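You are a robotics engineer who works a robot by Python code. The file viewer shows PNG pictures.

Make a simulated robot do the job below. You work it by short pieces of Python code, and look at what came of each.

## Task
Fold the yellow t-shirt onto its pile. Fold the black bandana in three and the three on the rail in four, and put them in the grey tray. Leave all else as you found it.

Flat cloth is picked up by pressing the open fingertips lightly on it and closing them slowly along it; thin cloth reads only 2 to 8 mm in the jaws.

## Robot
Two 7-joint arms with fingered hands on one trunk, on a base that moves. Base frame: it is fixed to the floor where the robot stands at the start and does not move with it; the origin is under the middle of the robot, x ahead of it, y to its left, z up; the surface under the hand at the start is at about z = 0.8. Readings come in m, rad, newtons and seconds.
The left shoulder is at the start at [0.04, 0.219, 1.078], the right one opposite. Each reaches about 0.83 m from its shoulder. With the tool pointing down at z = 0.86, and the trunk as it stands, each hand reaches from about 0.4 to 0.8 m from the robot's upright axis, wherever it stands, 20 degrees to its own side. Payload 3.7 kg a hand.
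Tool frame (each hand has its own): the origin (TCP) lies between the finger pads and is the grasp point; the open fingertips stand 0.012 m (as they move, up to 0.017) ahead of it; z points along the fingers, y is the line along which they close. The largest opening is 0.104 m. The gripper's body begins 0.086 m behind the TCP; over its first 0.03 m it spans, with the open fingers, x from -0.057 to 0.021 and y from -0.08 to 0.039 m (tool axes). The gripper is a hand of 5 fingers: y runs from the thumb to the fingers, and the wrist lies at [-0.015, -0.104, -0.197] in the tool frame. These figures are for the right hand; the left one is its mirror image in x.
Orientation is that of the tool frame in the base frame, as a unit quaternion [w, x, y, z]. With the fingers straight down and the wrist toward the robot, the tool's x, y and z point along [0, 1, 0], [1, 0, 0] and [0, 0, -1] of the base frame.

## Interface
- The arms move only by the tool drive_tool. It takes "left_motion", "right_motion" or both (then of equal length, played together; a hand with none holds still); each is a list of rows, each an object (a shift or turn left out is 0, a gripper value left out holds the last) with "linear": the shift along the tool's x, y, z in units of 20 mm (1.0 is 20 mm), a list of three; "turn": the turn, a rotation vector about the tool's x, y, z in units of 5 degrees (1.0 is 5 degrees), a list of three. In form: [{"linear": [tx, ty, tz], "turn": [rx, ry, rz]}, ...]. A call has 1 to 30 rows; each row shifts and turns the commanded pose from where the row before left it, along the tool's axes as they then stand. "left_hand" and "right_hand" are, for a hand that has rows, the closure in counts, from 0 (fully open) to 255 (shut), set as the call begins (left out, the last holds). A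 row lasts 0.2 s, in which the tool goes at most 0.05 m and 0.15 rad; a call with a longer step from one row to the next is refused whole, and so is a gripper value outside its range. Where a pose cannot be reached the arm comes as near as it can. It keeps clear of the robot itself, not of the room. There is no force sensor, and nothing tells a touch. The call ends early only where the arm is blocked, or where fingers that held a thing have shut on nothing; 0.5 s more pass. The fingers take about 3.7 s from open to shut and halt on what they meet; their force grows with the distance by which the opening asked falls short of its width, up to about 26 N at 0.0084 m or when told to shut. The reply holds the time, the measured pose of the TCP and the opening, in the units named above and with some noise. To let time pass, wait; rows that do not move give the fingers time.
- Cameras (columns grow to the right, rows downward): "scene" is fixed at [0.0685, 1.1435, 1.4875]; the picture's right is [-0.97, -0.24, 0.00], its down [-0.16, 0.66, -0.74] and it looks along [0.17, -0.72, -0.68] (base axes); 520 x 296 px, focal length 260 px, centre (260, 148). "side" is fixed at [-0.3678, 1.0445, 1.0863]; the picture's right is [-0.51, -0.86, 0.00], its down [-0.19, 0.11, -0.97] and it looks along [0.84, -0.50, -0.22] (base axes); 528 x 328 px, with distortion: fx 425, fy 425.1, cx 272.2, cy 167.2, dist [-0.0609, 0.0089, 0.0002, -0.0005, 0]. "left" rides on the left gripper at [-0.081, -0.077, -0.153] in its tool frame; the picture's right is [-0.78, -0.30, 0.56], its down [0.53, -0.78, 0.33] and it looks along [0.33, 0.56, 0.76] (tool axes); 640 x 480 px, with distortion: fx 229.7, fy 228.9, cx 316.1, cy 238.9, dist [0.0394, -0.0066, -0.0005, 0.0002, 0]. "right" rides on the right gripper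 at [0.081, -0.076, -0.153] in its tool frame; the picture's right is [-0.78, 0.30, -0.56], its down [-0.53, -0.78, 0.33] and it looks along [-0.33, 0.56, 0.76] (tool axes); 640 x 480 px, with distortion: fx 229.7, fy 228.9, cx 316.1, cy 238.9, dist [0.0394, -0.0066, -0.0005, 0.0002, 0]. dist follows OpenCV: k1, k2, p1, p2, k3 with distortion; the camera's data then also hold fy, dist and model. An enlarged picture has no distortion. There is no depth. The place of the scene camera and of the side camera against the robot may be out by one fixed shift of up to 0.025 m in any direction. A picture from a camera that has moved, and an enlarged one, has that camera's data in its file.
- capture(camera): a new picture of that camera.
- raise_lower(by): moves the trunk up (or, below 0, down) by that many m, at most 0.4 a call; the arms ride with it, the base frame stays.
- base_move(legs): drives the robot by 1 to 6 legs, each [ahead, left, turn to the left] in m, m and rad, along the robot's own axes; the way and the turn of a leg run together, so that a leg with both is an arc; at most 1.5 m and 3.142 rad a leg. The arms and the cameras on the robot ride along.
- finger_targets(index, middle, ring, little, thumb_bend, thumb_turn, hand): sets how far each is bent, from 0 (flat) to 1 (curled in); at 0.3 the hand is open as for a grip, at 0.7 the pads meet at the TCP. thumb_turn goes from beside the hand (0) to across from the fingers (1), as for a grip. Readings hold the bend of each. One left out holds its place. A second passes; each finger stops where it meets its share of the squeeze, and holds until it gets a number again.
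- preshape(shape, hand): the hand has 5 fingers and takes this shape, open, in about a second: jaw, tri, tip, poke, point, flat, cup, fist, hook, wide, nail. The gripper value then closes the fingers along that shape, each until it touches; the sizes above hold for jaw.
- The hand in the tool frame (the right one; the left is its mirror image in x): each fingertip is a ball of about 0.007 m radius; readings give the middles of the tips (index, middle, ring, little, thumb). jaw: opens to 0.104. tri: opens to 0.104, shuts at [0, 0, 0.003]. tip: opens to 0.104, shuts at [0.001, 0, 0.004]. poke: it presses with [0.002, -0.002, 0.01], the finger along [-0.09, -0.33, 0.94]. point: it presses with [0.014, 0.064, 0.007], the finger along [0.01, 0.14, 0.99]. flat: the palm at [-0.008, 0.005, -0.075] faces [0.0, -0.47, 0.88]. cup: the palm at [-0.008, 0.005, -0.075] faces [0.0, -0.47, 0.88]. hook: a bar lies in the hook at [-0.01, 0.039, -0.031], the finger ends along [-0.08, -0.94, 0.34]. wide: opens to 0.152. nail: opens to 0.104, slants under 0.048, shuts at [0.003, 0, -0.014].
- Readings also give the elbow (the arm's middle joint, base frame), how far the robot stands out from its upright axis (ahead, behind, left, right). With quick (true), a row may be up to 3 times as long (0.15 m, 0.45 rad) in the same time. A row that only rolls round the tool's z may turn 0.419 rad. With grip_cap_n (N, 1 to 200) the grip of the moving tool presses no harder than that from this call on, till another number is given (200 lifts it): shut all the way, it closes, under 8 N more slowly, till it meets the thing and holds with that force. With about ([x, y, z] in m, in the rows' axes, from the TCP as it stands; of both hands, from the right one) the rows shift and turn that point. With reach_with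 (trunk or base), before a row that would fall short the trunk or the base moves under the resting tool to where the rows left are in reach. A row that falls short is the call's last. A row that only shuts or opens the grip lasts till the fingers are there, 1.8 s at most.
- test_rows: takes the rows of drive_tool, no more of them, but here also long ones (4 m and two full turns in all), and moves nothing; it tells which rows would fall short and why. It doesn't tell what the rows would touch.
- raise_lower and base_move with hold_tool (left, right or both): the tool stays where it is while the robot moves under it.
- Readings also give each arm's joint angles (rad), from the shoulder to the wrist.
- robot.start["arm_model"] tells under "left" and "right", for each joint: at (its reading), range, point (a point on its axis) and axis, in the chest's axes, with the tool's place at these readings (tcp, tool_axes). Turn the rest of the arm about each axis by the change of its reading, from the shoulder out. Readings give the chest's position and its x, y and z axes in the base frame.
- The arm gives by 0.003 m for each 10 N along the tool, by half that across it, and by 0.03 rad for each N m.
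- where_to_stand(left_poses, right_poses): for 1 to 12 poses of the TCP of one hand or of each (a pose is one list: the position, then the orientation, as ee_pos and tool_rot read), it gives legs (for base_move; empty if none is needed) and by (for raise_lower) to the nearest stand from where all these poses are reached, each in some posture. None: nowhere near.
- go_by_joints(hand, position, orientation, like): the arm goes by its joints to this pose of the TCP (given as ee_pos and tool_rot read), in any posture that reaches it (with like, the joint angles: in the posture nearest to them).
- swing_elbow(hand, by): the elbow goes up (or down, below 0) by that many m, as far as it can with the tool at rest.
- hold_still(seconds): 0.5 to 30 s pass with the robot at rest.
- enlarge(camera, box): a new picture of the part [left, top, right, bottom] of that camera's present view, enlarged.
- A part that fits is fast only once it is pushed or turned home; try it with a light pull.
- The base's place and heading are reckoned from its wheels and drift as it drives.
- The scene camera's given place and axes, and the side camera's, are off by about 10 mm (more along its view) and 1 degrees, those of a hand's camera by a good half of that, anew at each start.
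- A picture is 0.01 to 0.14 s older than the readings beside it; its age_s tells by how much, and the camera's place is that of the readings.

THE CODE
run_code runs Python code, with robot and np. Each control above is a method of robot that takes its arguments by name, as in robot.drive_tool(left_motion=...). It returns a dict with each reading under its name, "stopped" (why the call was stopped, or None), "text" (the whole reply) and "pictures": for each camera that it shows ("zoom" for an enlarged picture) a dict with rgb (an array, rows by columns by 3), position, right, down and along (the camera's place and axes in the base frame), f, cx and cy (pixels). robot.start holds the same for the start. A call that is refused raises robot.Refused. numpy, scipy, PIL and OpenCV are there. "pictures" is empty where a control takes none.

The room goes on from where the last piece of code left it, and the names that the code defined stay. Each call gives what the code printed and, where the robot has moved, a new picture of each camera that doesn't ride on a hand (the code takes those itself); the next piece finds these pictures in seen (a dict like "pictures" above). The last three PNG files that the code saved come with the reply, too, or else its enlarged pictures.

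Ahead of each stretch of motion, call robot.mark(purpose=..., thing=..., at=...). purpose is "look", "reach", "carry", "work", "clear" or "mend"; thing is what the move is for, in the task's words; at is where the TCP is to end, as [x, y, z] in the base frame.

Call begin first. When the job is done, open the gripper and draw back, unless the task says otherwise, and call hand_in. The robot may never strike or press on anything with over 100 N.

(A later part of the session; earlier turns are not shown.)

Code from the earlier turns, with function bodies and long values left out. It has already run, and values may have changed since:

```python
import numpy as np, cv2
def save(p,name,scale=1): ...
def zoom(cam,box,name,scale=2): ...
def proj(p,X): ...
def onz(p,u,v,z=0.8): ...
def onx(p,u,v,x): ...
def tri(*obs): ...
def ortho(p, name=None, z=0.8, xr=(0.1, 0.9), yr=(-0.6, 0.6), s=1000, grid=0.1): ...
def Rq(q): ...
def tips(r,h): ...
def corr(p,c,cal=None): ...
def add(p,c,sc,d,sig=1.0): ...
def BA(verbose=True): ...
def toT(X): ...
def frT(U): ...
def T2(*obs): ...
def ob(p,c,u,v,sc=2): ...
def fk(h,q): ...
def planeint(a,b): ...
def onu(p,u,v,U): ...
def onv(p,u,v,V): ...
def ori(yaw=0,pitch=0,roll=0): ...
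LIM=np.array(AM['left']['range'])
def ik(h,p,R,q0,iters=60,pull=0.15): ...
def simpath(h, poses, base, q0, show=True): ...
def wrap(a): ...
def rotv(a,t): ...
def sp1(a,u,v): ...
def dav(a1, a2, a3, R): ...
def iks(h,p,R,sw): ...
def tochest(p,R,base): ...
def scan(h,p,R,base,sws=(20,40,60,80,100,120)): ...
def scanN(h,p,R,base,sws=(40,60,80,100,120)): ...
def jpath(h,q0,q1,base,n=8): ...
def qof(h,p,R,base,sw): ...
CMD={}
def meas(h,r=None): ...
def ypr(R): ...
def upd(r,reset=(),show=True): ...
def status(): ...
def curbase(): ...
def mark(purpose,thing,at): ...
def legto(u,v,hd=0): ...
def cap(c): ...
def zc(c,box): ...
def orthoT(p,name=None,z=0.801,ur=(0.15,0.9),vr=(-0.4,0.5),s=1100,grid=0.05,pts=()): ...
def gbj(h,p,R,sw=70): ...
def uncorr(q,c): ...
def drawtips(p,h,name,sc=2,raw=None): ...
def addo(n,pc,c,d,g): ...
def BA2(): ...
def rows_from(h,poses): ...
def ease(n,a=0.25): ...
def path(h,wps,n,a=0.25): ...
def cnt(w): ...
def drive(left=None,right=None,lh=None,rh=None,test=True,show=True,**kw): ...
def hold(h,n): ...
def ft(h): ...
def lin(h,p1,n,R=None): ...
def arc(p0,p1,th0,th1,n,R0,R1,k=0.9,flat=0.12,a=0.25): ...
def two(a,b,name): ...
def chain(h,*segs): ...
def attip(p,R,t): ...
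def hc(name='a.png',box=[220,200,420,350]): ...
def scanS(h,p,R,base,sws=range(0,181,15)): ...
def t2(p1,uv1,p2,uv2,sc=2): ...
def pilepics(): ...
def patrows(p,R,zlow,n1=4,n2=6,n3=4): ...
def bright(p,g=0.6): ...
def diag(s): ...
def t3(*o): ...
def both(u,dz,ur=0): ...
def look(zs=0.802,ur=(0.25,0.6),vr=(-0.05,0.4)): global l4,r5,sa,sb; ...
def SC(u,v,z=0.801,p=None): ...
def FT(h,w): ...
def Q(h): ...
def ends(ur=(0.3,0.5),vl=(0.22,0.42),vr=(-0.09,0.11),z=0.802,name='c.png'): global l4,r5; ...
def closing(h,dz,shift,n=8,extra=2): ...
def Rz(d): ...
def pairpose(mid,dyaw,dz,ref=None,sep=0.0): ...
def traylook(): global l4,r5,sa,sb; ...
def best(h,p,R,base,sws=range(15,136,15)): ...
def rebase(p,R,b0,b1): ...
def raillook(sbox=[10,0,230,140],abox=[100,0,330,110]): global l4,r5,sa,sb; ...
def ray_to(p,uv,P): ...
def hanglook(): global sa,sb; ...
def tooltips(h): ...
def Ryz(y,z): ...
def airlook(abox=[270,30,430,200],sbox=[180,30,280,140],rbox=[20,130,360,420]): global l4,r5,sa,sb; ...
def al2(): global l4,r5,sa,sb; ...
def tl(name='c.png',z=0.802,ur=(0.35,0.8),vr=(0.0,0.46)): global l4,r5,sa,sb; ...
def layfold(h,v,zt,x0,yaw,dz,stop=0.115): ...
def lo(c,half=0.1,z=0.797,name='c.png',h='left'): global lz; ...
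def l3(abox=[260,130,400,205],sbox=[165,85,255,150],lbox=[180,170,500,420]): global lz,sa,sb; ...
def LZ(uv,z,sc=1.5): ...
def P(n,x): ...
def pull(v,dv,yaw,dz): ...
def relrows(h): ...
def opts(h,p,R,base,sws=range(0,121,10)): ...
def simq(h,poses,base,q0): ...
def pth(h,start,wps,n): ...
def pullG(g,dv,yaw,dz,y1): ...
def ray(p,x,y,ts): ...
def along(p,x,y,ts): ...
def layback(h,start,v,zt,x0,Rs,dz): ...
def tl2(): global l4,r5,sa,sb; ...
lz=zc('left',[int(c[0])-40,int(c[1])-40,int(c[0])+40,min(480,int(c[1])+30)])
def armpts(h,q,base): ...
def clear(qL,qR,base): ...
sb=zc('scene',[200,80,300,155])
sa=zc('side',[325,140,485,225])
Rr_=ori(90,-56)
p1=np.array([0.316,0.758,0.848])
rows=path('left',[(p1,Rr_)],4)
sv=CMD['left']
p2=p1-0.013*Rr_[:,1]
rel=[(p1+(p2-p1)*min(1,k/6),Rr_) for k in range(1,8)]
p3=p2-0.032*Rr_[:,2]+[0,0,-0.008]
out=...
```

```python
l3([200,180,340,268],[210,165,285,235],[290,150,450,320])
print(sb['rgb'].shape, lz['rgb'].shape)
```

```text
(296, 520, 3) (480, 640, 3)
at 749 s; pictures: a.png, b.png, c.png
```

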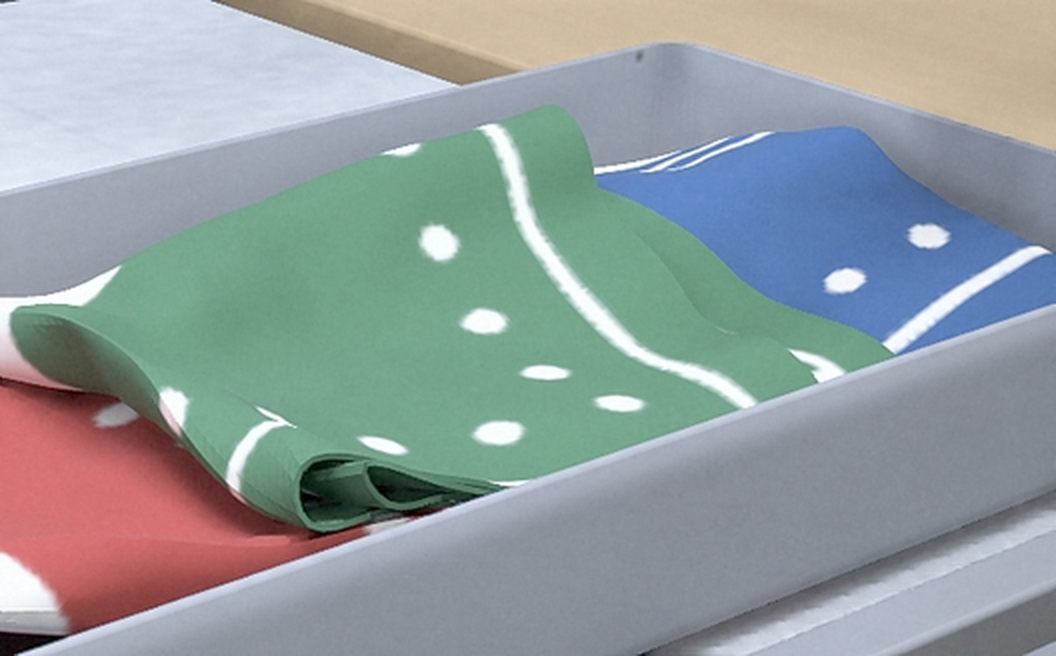

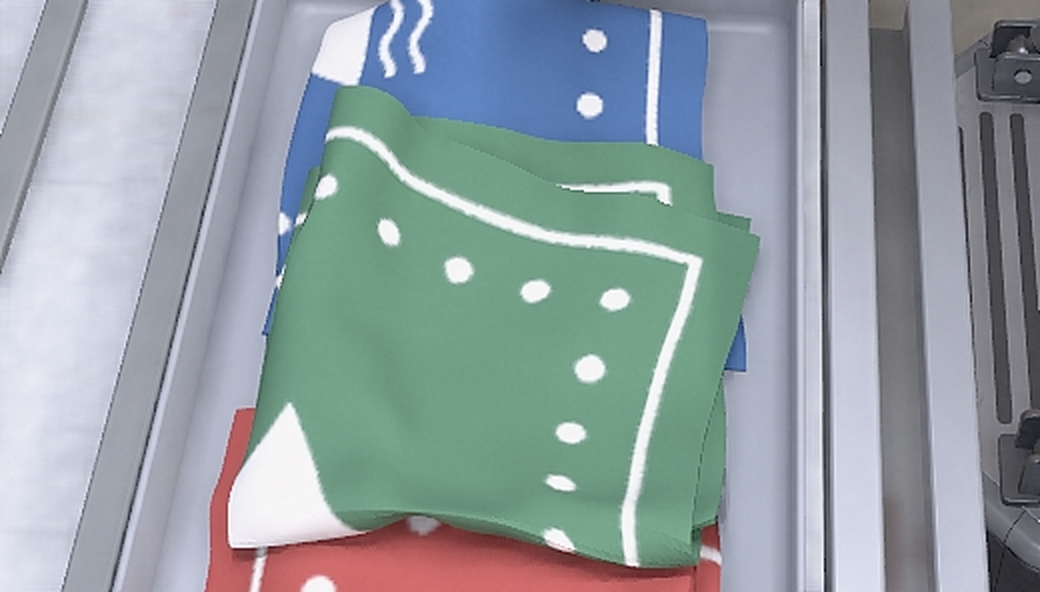

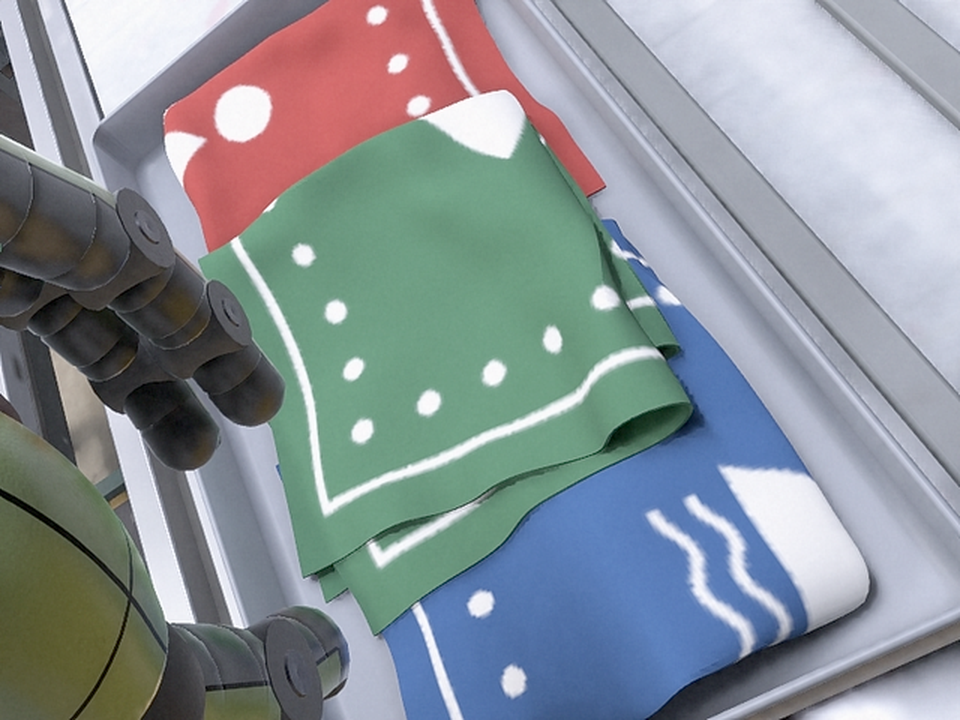

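```python
for n,uv,z in [('top corner',(759,237),0.825),('under corner',(750,218),0.822),('2nd corner',(713,165),0.828),('far free top',(345,86),0.85),('far free under',(310,170),0.835),('centre',(230,546),0.825),('near crease',(697,566),0.83)]:
    print(n,SC(*uv,z).round(3))
print(t2(sb,(458,270),sa,(484,321)), t2(sb,(614,299),sa,(619,403)), t2(sb,(388,232),sa,(439,243)), t2(sb,(345,130),sa,(490,128)), t2(sb,(590,368),sa,(498,433)))
a=zc('side',[405,120,520,185]); b=zc('scene',[205,35,290,90]); save(bright(a,0.7),'a.png',2); save(bright(b,0.7),'b.png',2)
c=zc('scene',[185,150,300,292]); save(bright(c,0.7),'c.png',2)
```

```text
top corner [0.236 0.625 0.825]
under corner [0.24  0.615 0.822]
2nd corner [0.254 0.596 0.828]
far free top [0.391 0.586 0.85 ]
far free under [0.401 0.614 0.835]
centre [0.403 0.759 0.825]
near crease [0.253 0.758 0.83 ]
(array([0.3438, 0.6442, 0.8207]), [0.0002, 0.0002]) (array([0.2872, 0.6528, 0.8205]), [0.0002, 0.0002]) (array([0.3694, 0.6371, 0.8313]), [0.0002, 0.0002]) (array([0.3883, 0.606 , 0.8492]), [0.0002, 0.0002]) (array([0.2936, 0.6812, 0.8192]), [0.0004, 0.0004])
at 749 s; pictures: a.png, b.png, c.png
```

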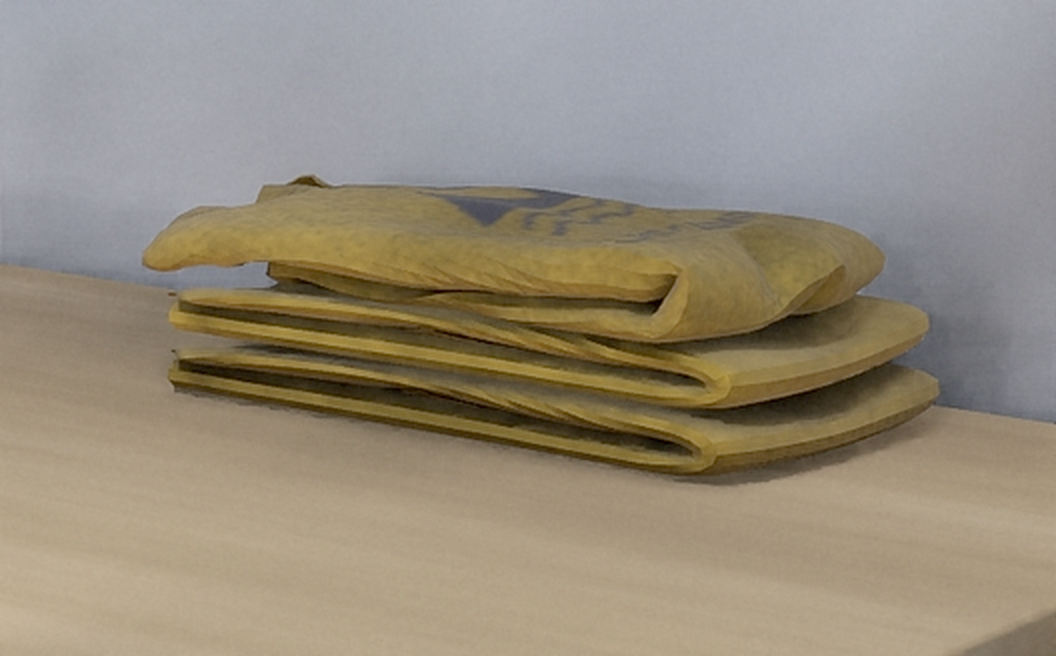

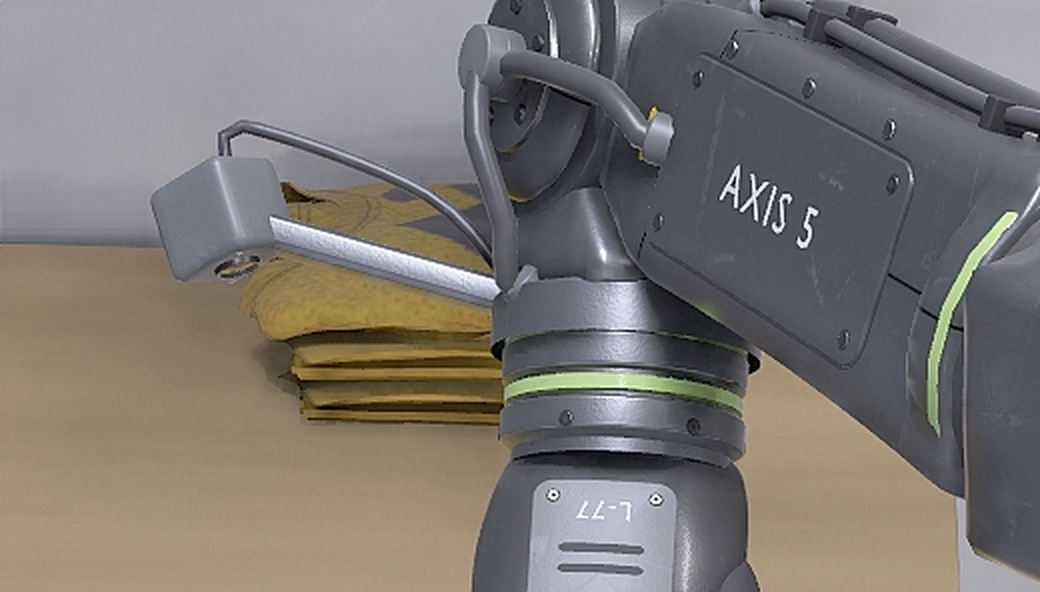

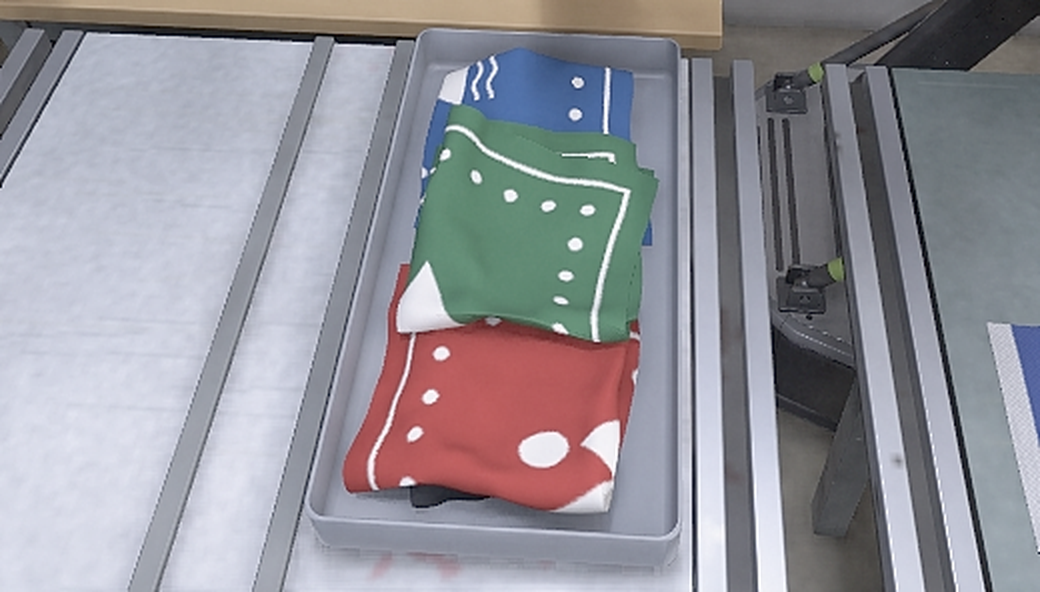

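```python
Lr=path('left',[((0.26,0.47,1.08),ori(60,15))],14)
Rr=path('right',[((0.52,0.07,1.18),ori(8,60))],14)
q=simq('left',Lr,curbase(),Q('left')); q2=simq('right',Rr,curbase(),Q('right'))
print(clear(q,q2,curbase()))
print(robot.test_rows(left_motion=rows_from('left',Lr),right_motion=rows_from('right',Rr))['text'][:300])
```

```text
left err 0.000 margin 0.00 elb v 0.617..0.681 z>=1.237 wr z>=1.199 qend [ 2.13  0.72 -2.11  2.47  1.31 -1.98  2.66] elbend [0.16 0.62 1.36]
  right err 0.000 margin 0.51 elb v -0.238..-0.220 z>=1.210 wr z>=1.188 qend [ 1.48  0.83 -1.61  2.   -0.28 -1.05  1.72] elbend [ 0.17 -0.24  1.21]
0.1562870642769091
every row is in reach
left fingertips at the last pose, as now bent (base frame): [[0.198, 0.525, 1.083], [0.182, 0.531, 1.083], [0.151, 0.494, 1.131], [0.139, 0.496, 1.138], [0.173, 0.482, 1.07]]
right fingertips at the last pose, as now bent (base frame): [[0.515, 0.163, 1.2], [0.52, 0.147, 1.2],
at 749 s; pictures: scene, side
```

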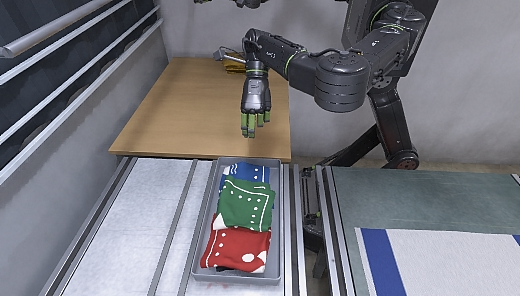

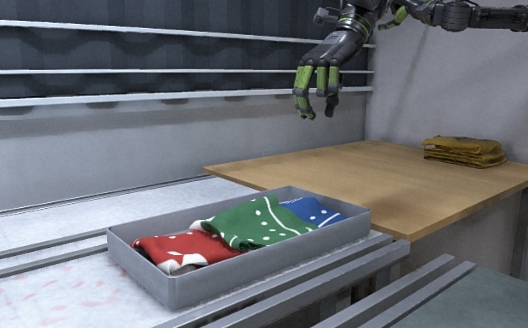

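```python
for p,o in [((0.36,0.50,1.07),(50,35)),((0.38,0.47,1.07),(30,35)),((0.34,0.53,1.08),(60,30)),((0.40,0.45,1.08),(20,45))]:
    Lr=path('left',[(p,ori(*o))],14); q=simq('left',Lr,curbase(),Q('left')); print(p,o,clear(q,q2,curbase()), np.minimum(q-LIM[:,0],LIM[:,1]-q).round(2))
```

```text
left err 0.005 margin 0.00 elb v 0.609..0.680 z>=1.237 wr z>=1.172 qend [ 1.96  0.69 -2.26  2.29  0.7  -2.01  2.41] elbend [0.19 0.61 1.32]
(0.36, 0.5, 1.07) (50, 35) 0.1490093537783607 [1.01 1.09 0.3  0.23 2.16 0.   0.59]
  left err 0.000 margin 0.02 elb v 0.649..0.680 z>=1.237 wr z>=1.172 qend [ 1.81  0.89 -2.1   2.37  0.31 -1.84  2.05] elbend [0.15 0.65 1.27]
(0.38, 0.47, 1.07) (30, 35) 0.14808126234870203 [1.16 1.29 0.46 0.14 2.55 0.17 0.95]
  left err 0.003 margin 0.00 elb v 0.625..0.680 z>=1.237 wr z>=1.198 qend [ 2.05  0.75 -2.27  2.27  0.9  -2.01  2.45] elbend [0.17 0.62 1.33]
(0.34, 0.53, 1.08) (60, 30) 0.17931363240395354 [0.91 1.15 0.3  0.24 1.96 0.   0.55]
  left err 0.000 margin 0.02 elb v 0.645..0.680 z>=1.237 wr z>=1.146 qend [ 1.72  0.91 -2.12  2.37 -0.03 -1.76  1.98] elbend [0.15 0.66 1.25]
(0.4, 0.45, 1.08) (20, 45) 0.1501858074776997 [1.25 1.31 0.45 0.14 2.84 0.25 1.03]
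at 749 s; pictures: none, as the robot has not moved
```

```python
for p,o in [((0.34,0.53,1.05),(50,10)),((0.35,0.52,1.05),(40,20)),((0.36,0.52,1.05),(35,15))]:
    Lr=path('left',[(p,ori(*o))],14); q=simq('left',Lr,curbase(),Q('left')); print(p,o,clear(q,q2,curbase()), np.minimum(q-LIM[:,0],LIM[:,1]-q).round(2))
```

```text
left err 0.000 margin 0.02 elb v 0.681..0.690 z>=1.237 wr z>=1.198 qend [ 1.9   1.07 -1.98  2.26  0.89 -1.76  2.03] elbend [0.11 0.69 1.28]
(0.34, 0.53, 1.05) (50, 10) 0.21381112083215814 [1.07 1.48 0.59 0.25 1.98 0.25 0.97]
  left err 0.000 margin 0.02 elb v 0.677..0.690 z>=1.237 wr z>=1.198 qend [ 1.83  1.07 -2.01  2.36  0.6  -1.76  1.99] elbend [0.11 0.69 1.27]
(0.35, 0.52, 1.05) (40, 20) 0.19506857979361575 [1.14 1.48 0.56 0.16 2.26 0.25 1.02]
  left err 0.000 margin 0.02 elb v 0.680..0.700 z>=1.237 wr z>=1.198 qend [ 1.83  1.14 -1.95  2.31  0.67 -1.61  1.83] elbend [0.09 0.7  1.27]
(0.36, 0.52, 1.05) (35, 15) 0.2039393877956544 [1.14 1.43 0.62 0.21 2.19 0.4  1.17]
at 749 s; pictures: none, as the robot has not moved
```

```python
mark('clear','green bandana',[0.34,0.53,1.05])
Lr=path('left',[((0.34,0.53,1.05),ori(50,10))],12)
Rr=path('right',[((0.52,0.07,1.18),ori(8,60))],12)
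r=drive(left=Lr,right=Rr,lh=0,rh=0)
a=zc('side',[90,110,520,320]); b=zc('scene',[150,30,330,292]); save(bright(a,0.7),'a.png',2); save(bright(b,0.7),'b.png',2)
c=zc('scene',[205,35,290,90]); save(bright(c,0.7),'c.png',2)
```

```text
t 752.4 stopped None base [-0.0997  0.2072] -0.1 chest z 1.2297
  left [0.3406 0.529  1.0502] [50.  10.1  0.2] d_cmd [ 0.6 -1.   0.2] w 0.1023 elb [0.11 0.69 1.28] q [ 1.89  1.06 -1.95  2.26  0.9  -1.78  2.02]
  right [0.52   0.0676 1.1804] [ 7.8 60.1  0. ] d_cmd [ 0.  -2.4  0.4] w 0.1009 elb [ 0.17 -0.24  1.21] q [ 1.47  0.84 -1.59  2.01 -0.28 -1.04  1.71]
at 752 s; pictures: scene, side, a.png, b.png, c.png
```

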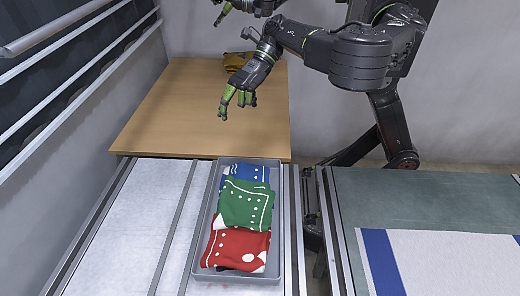

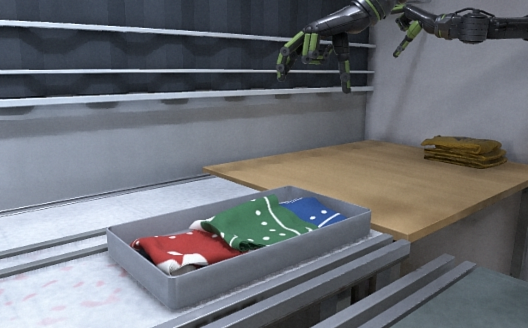

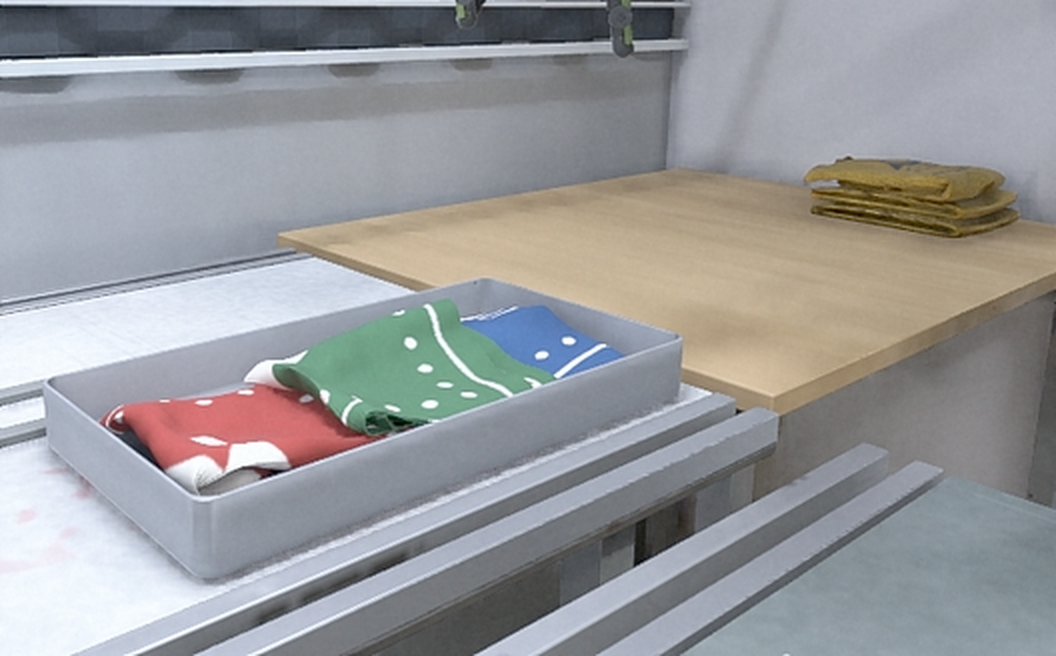

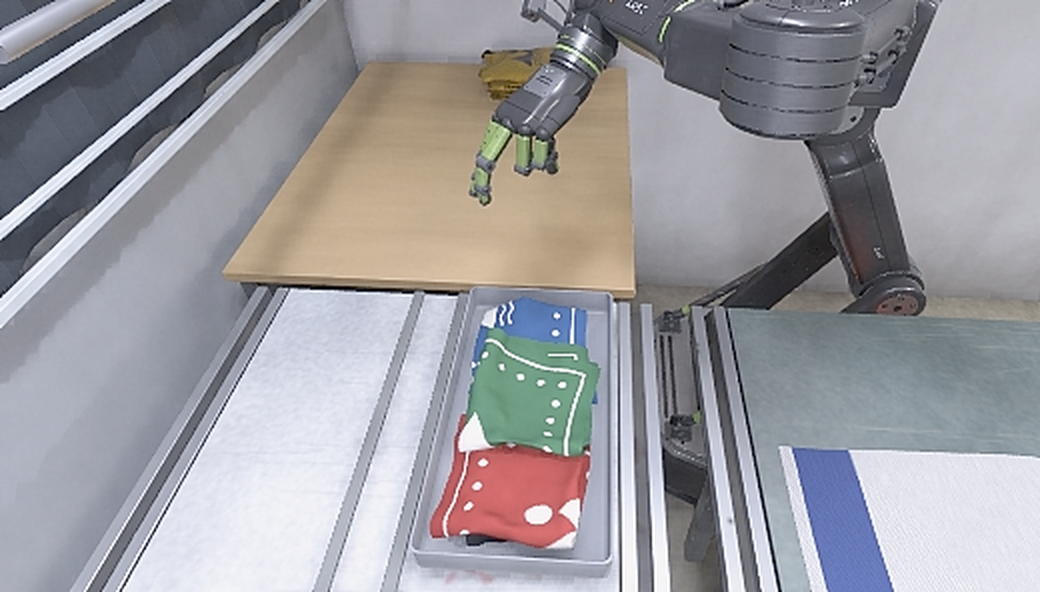

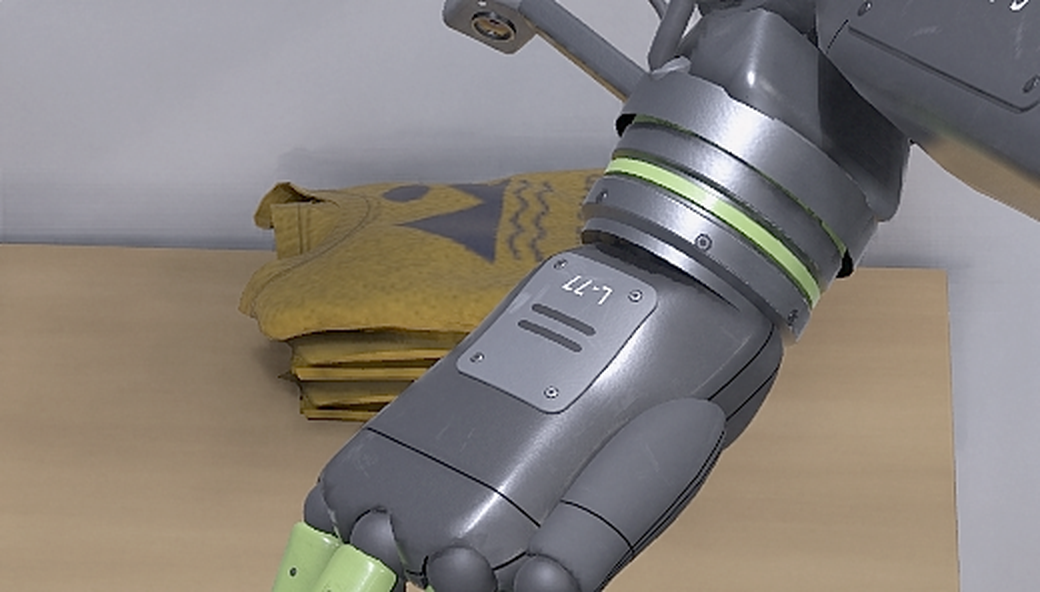

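Request:
hand_in()

```text
Handed in.
```

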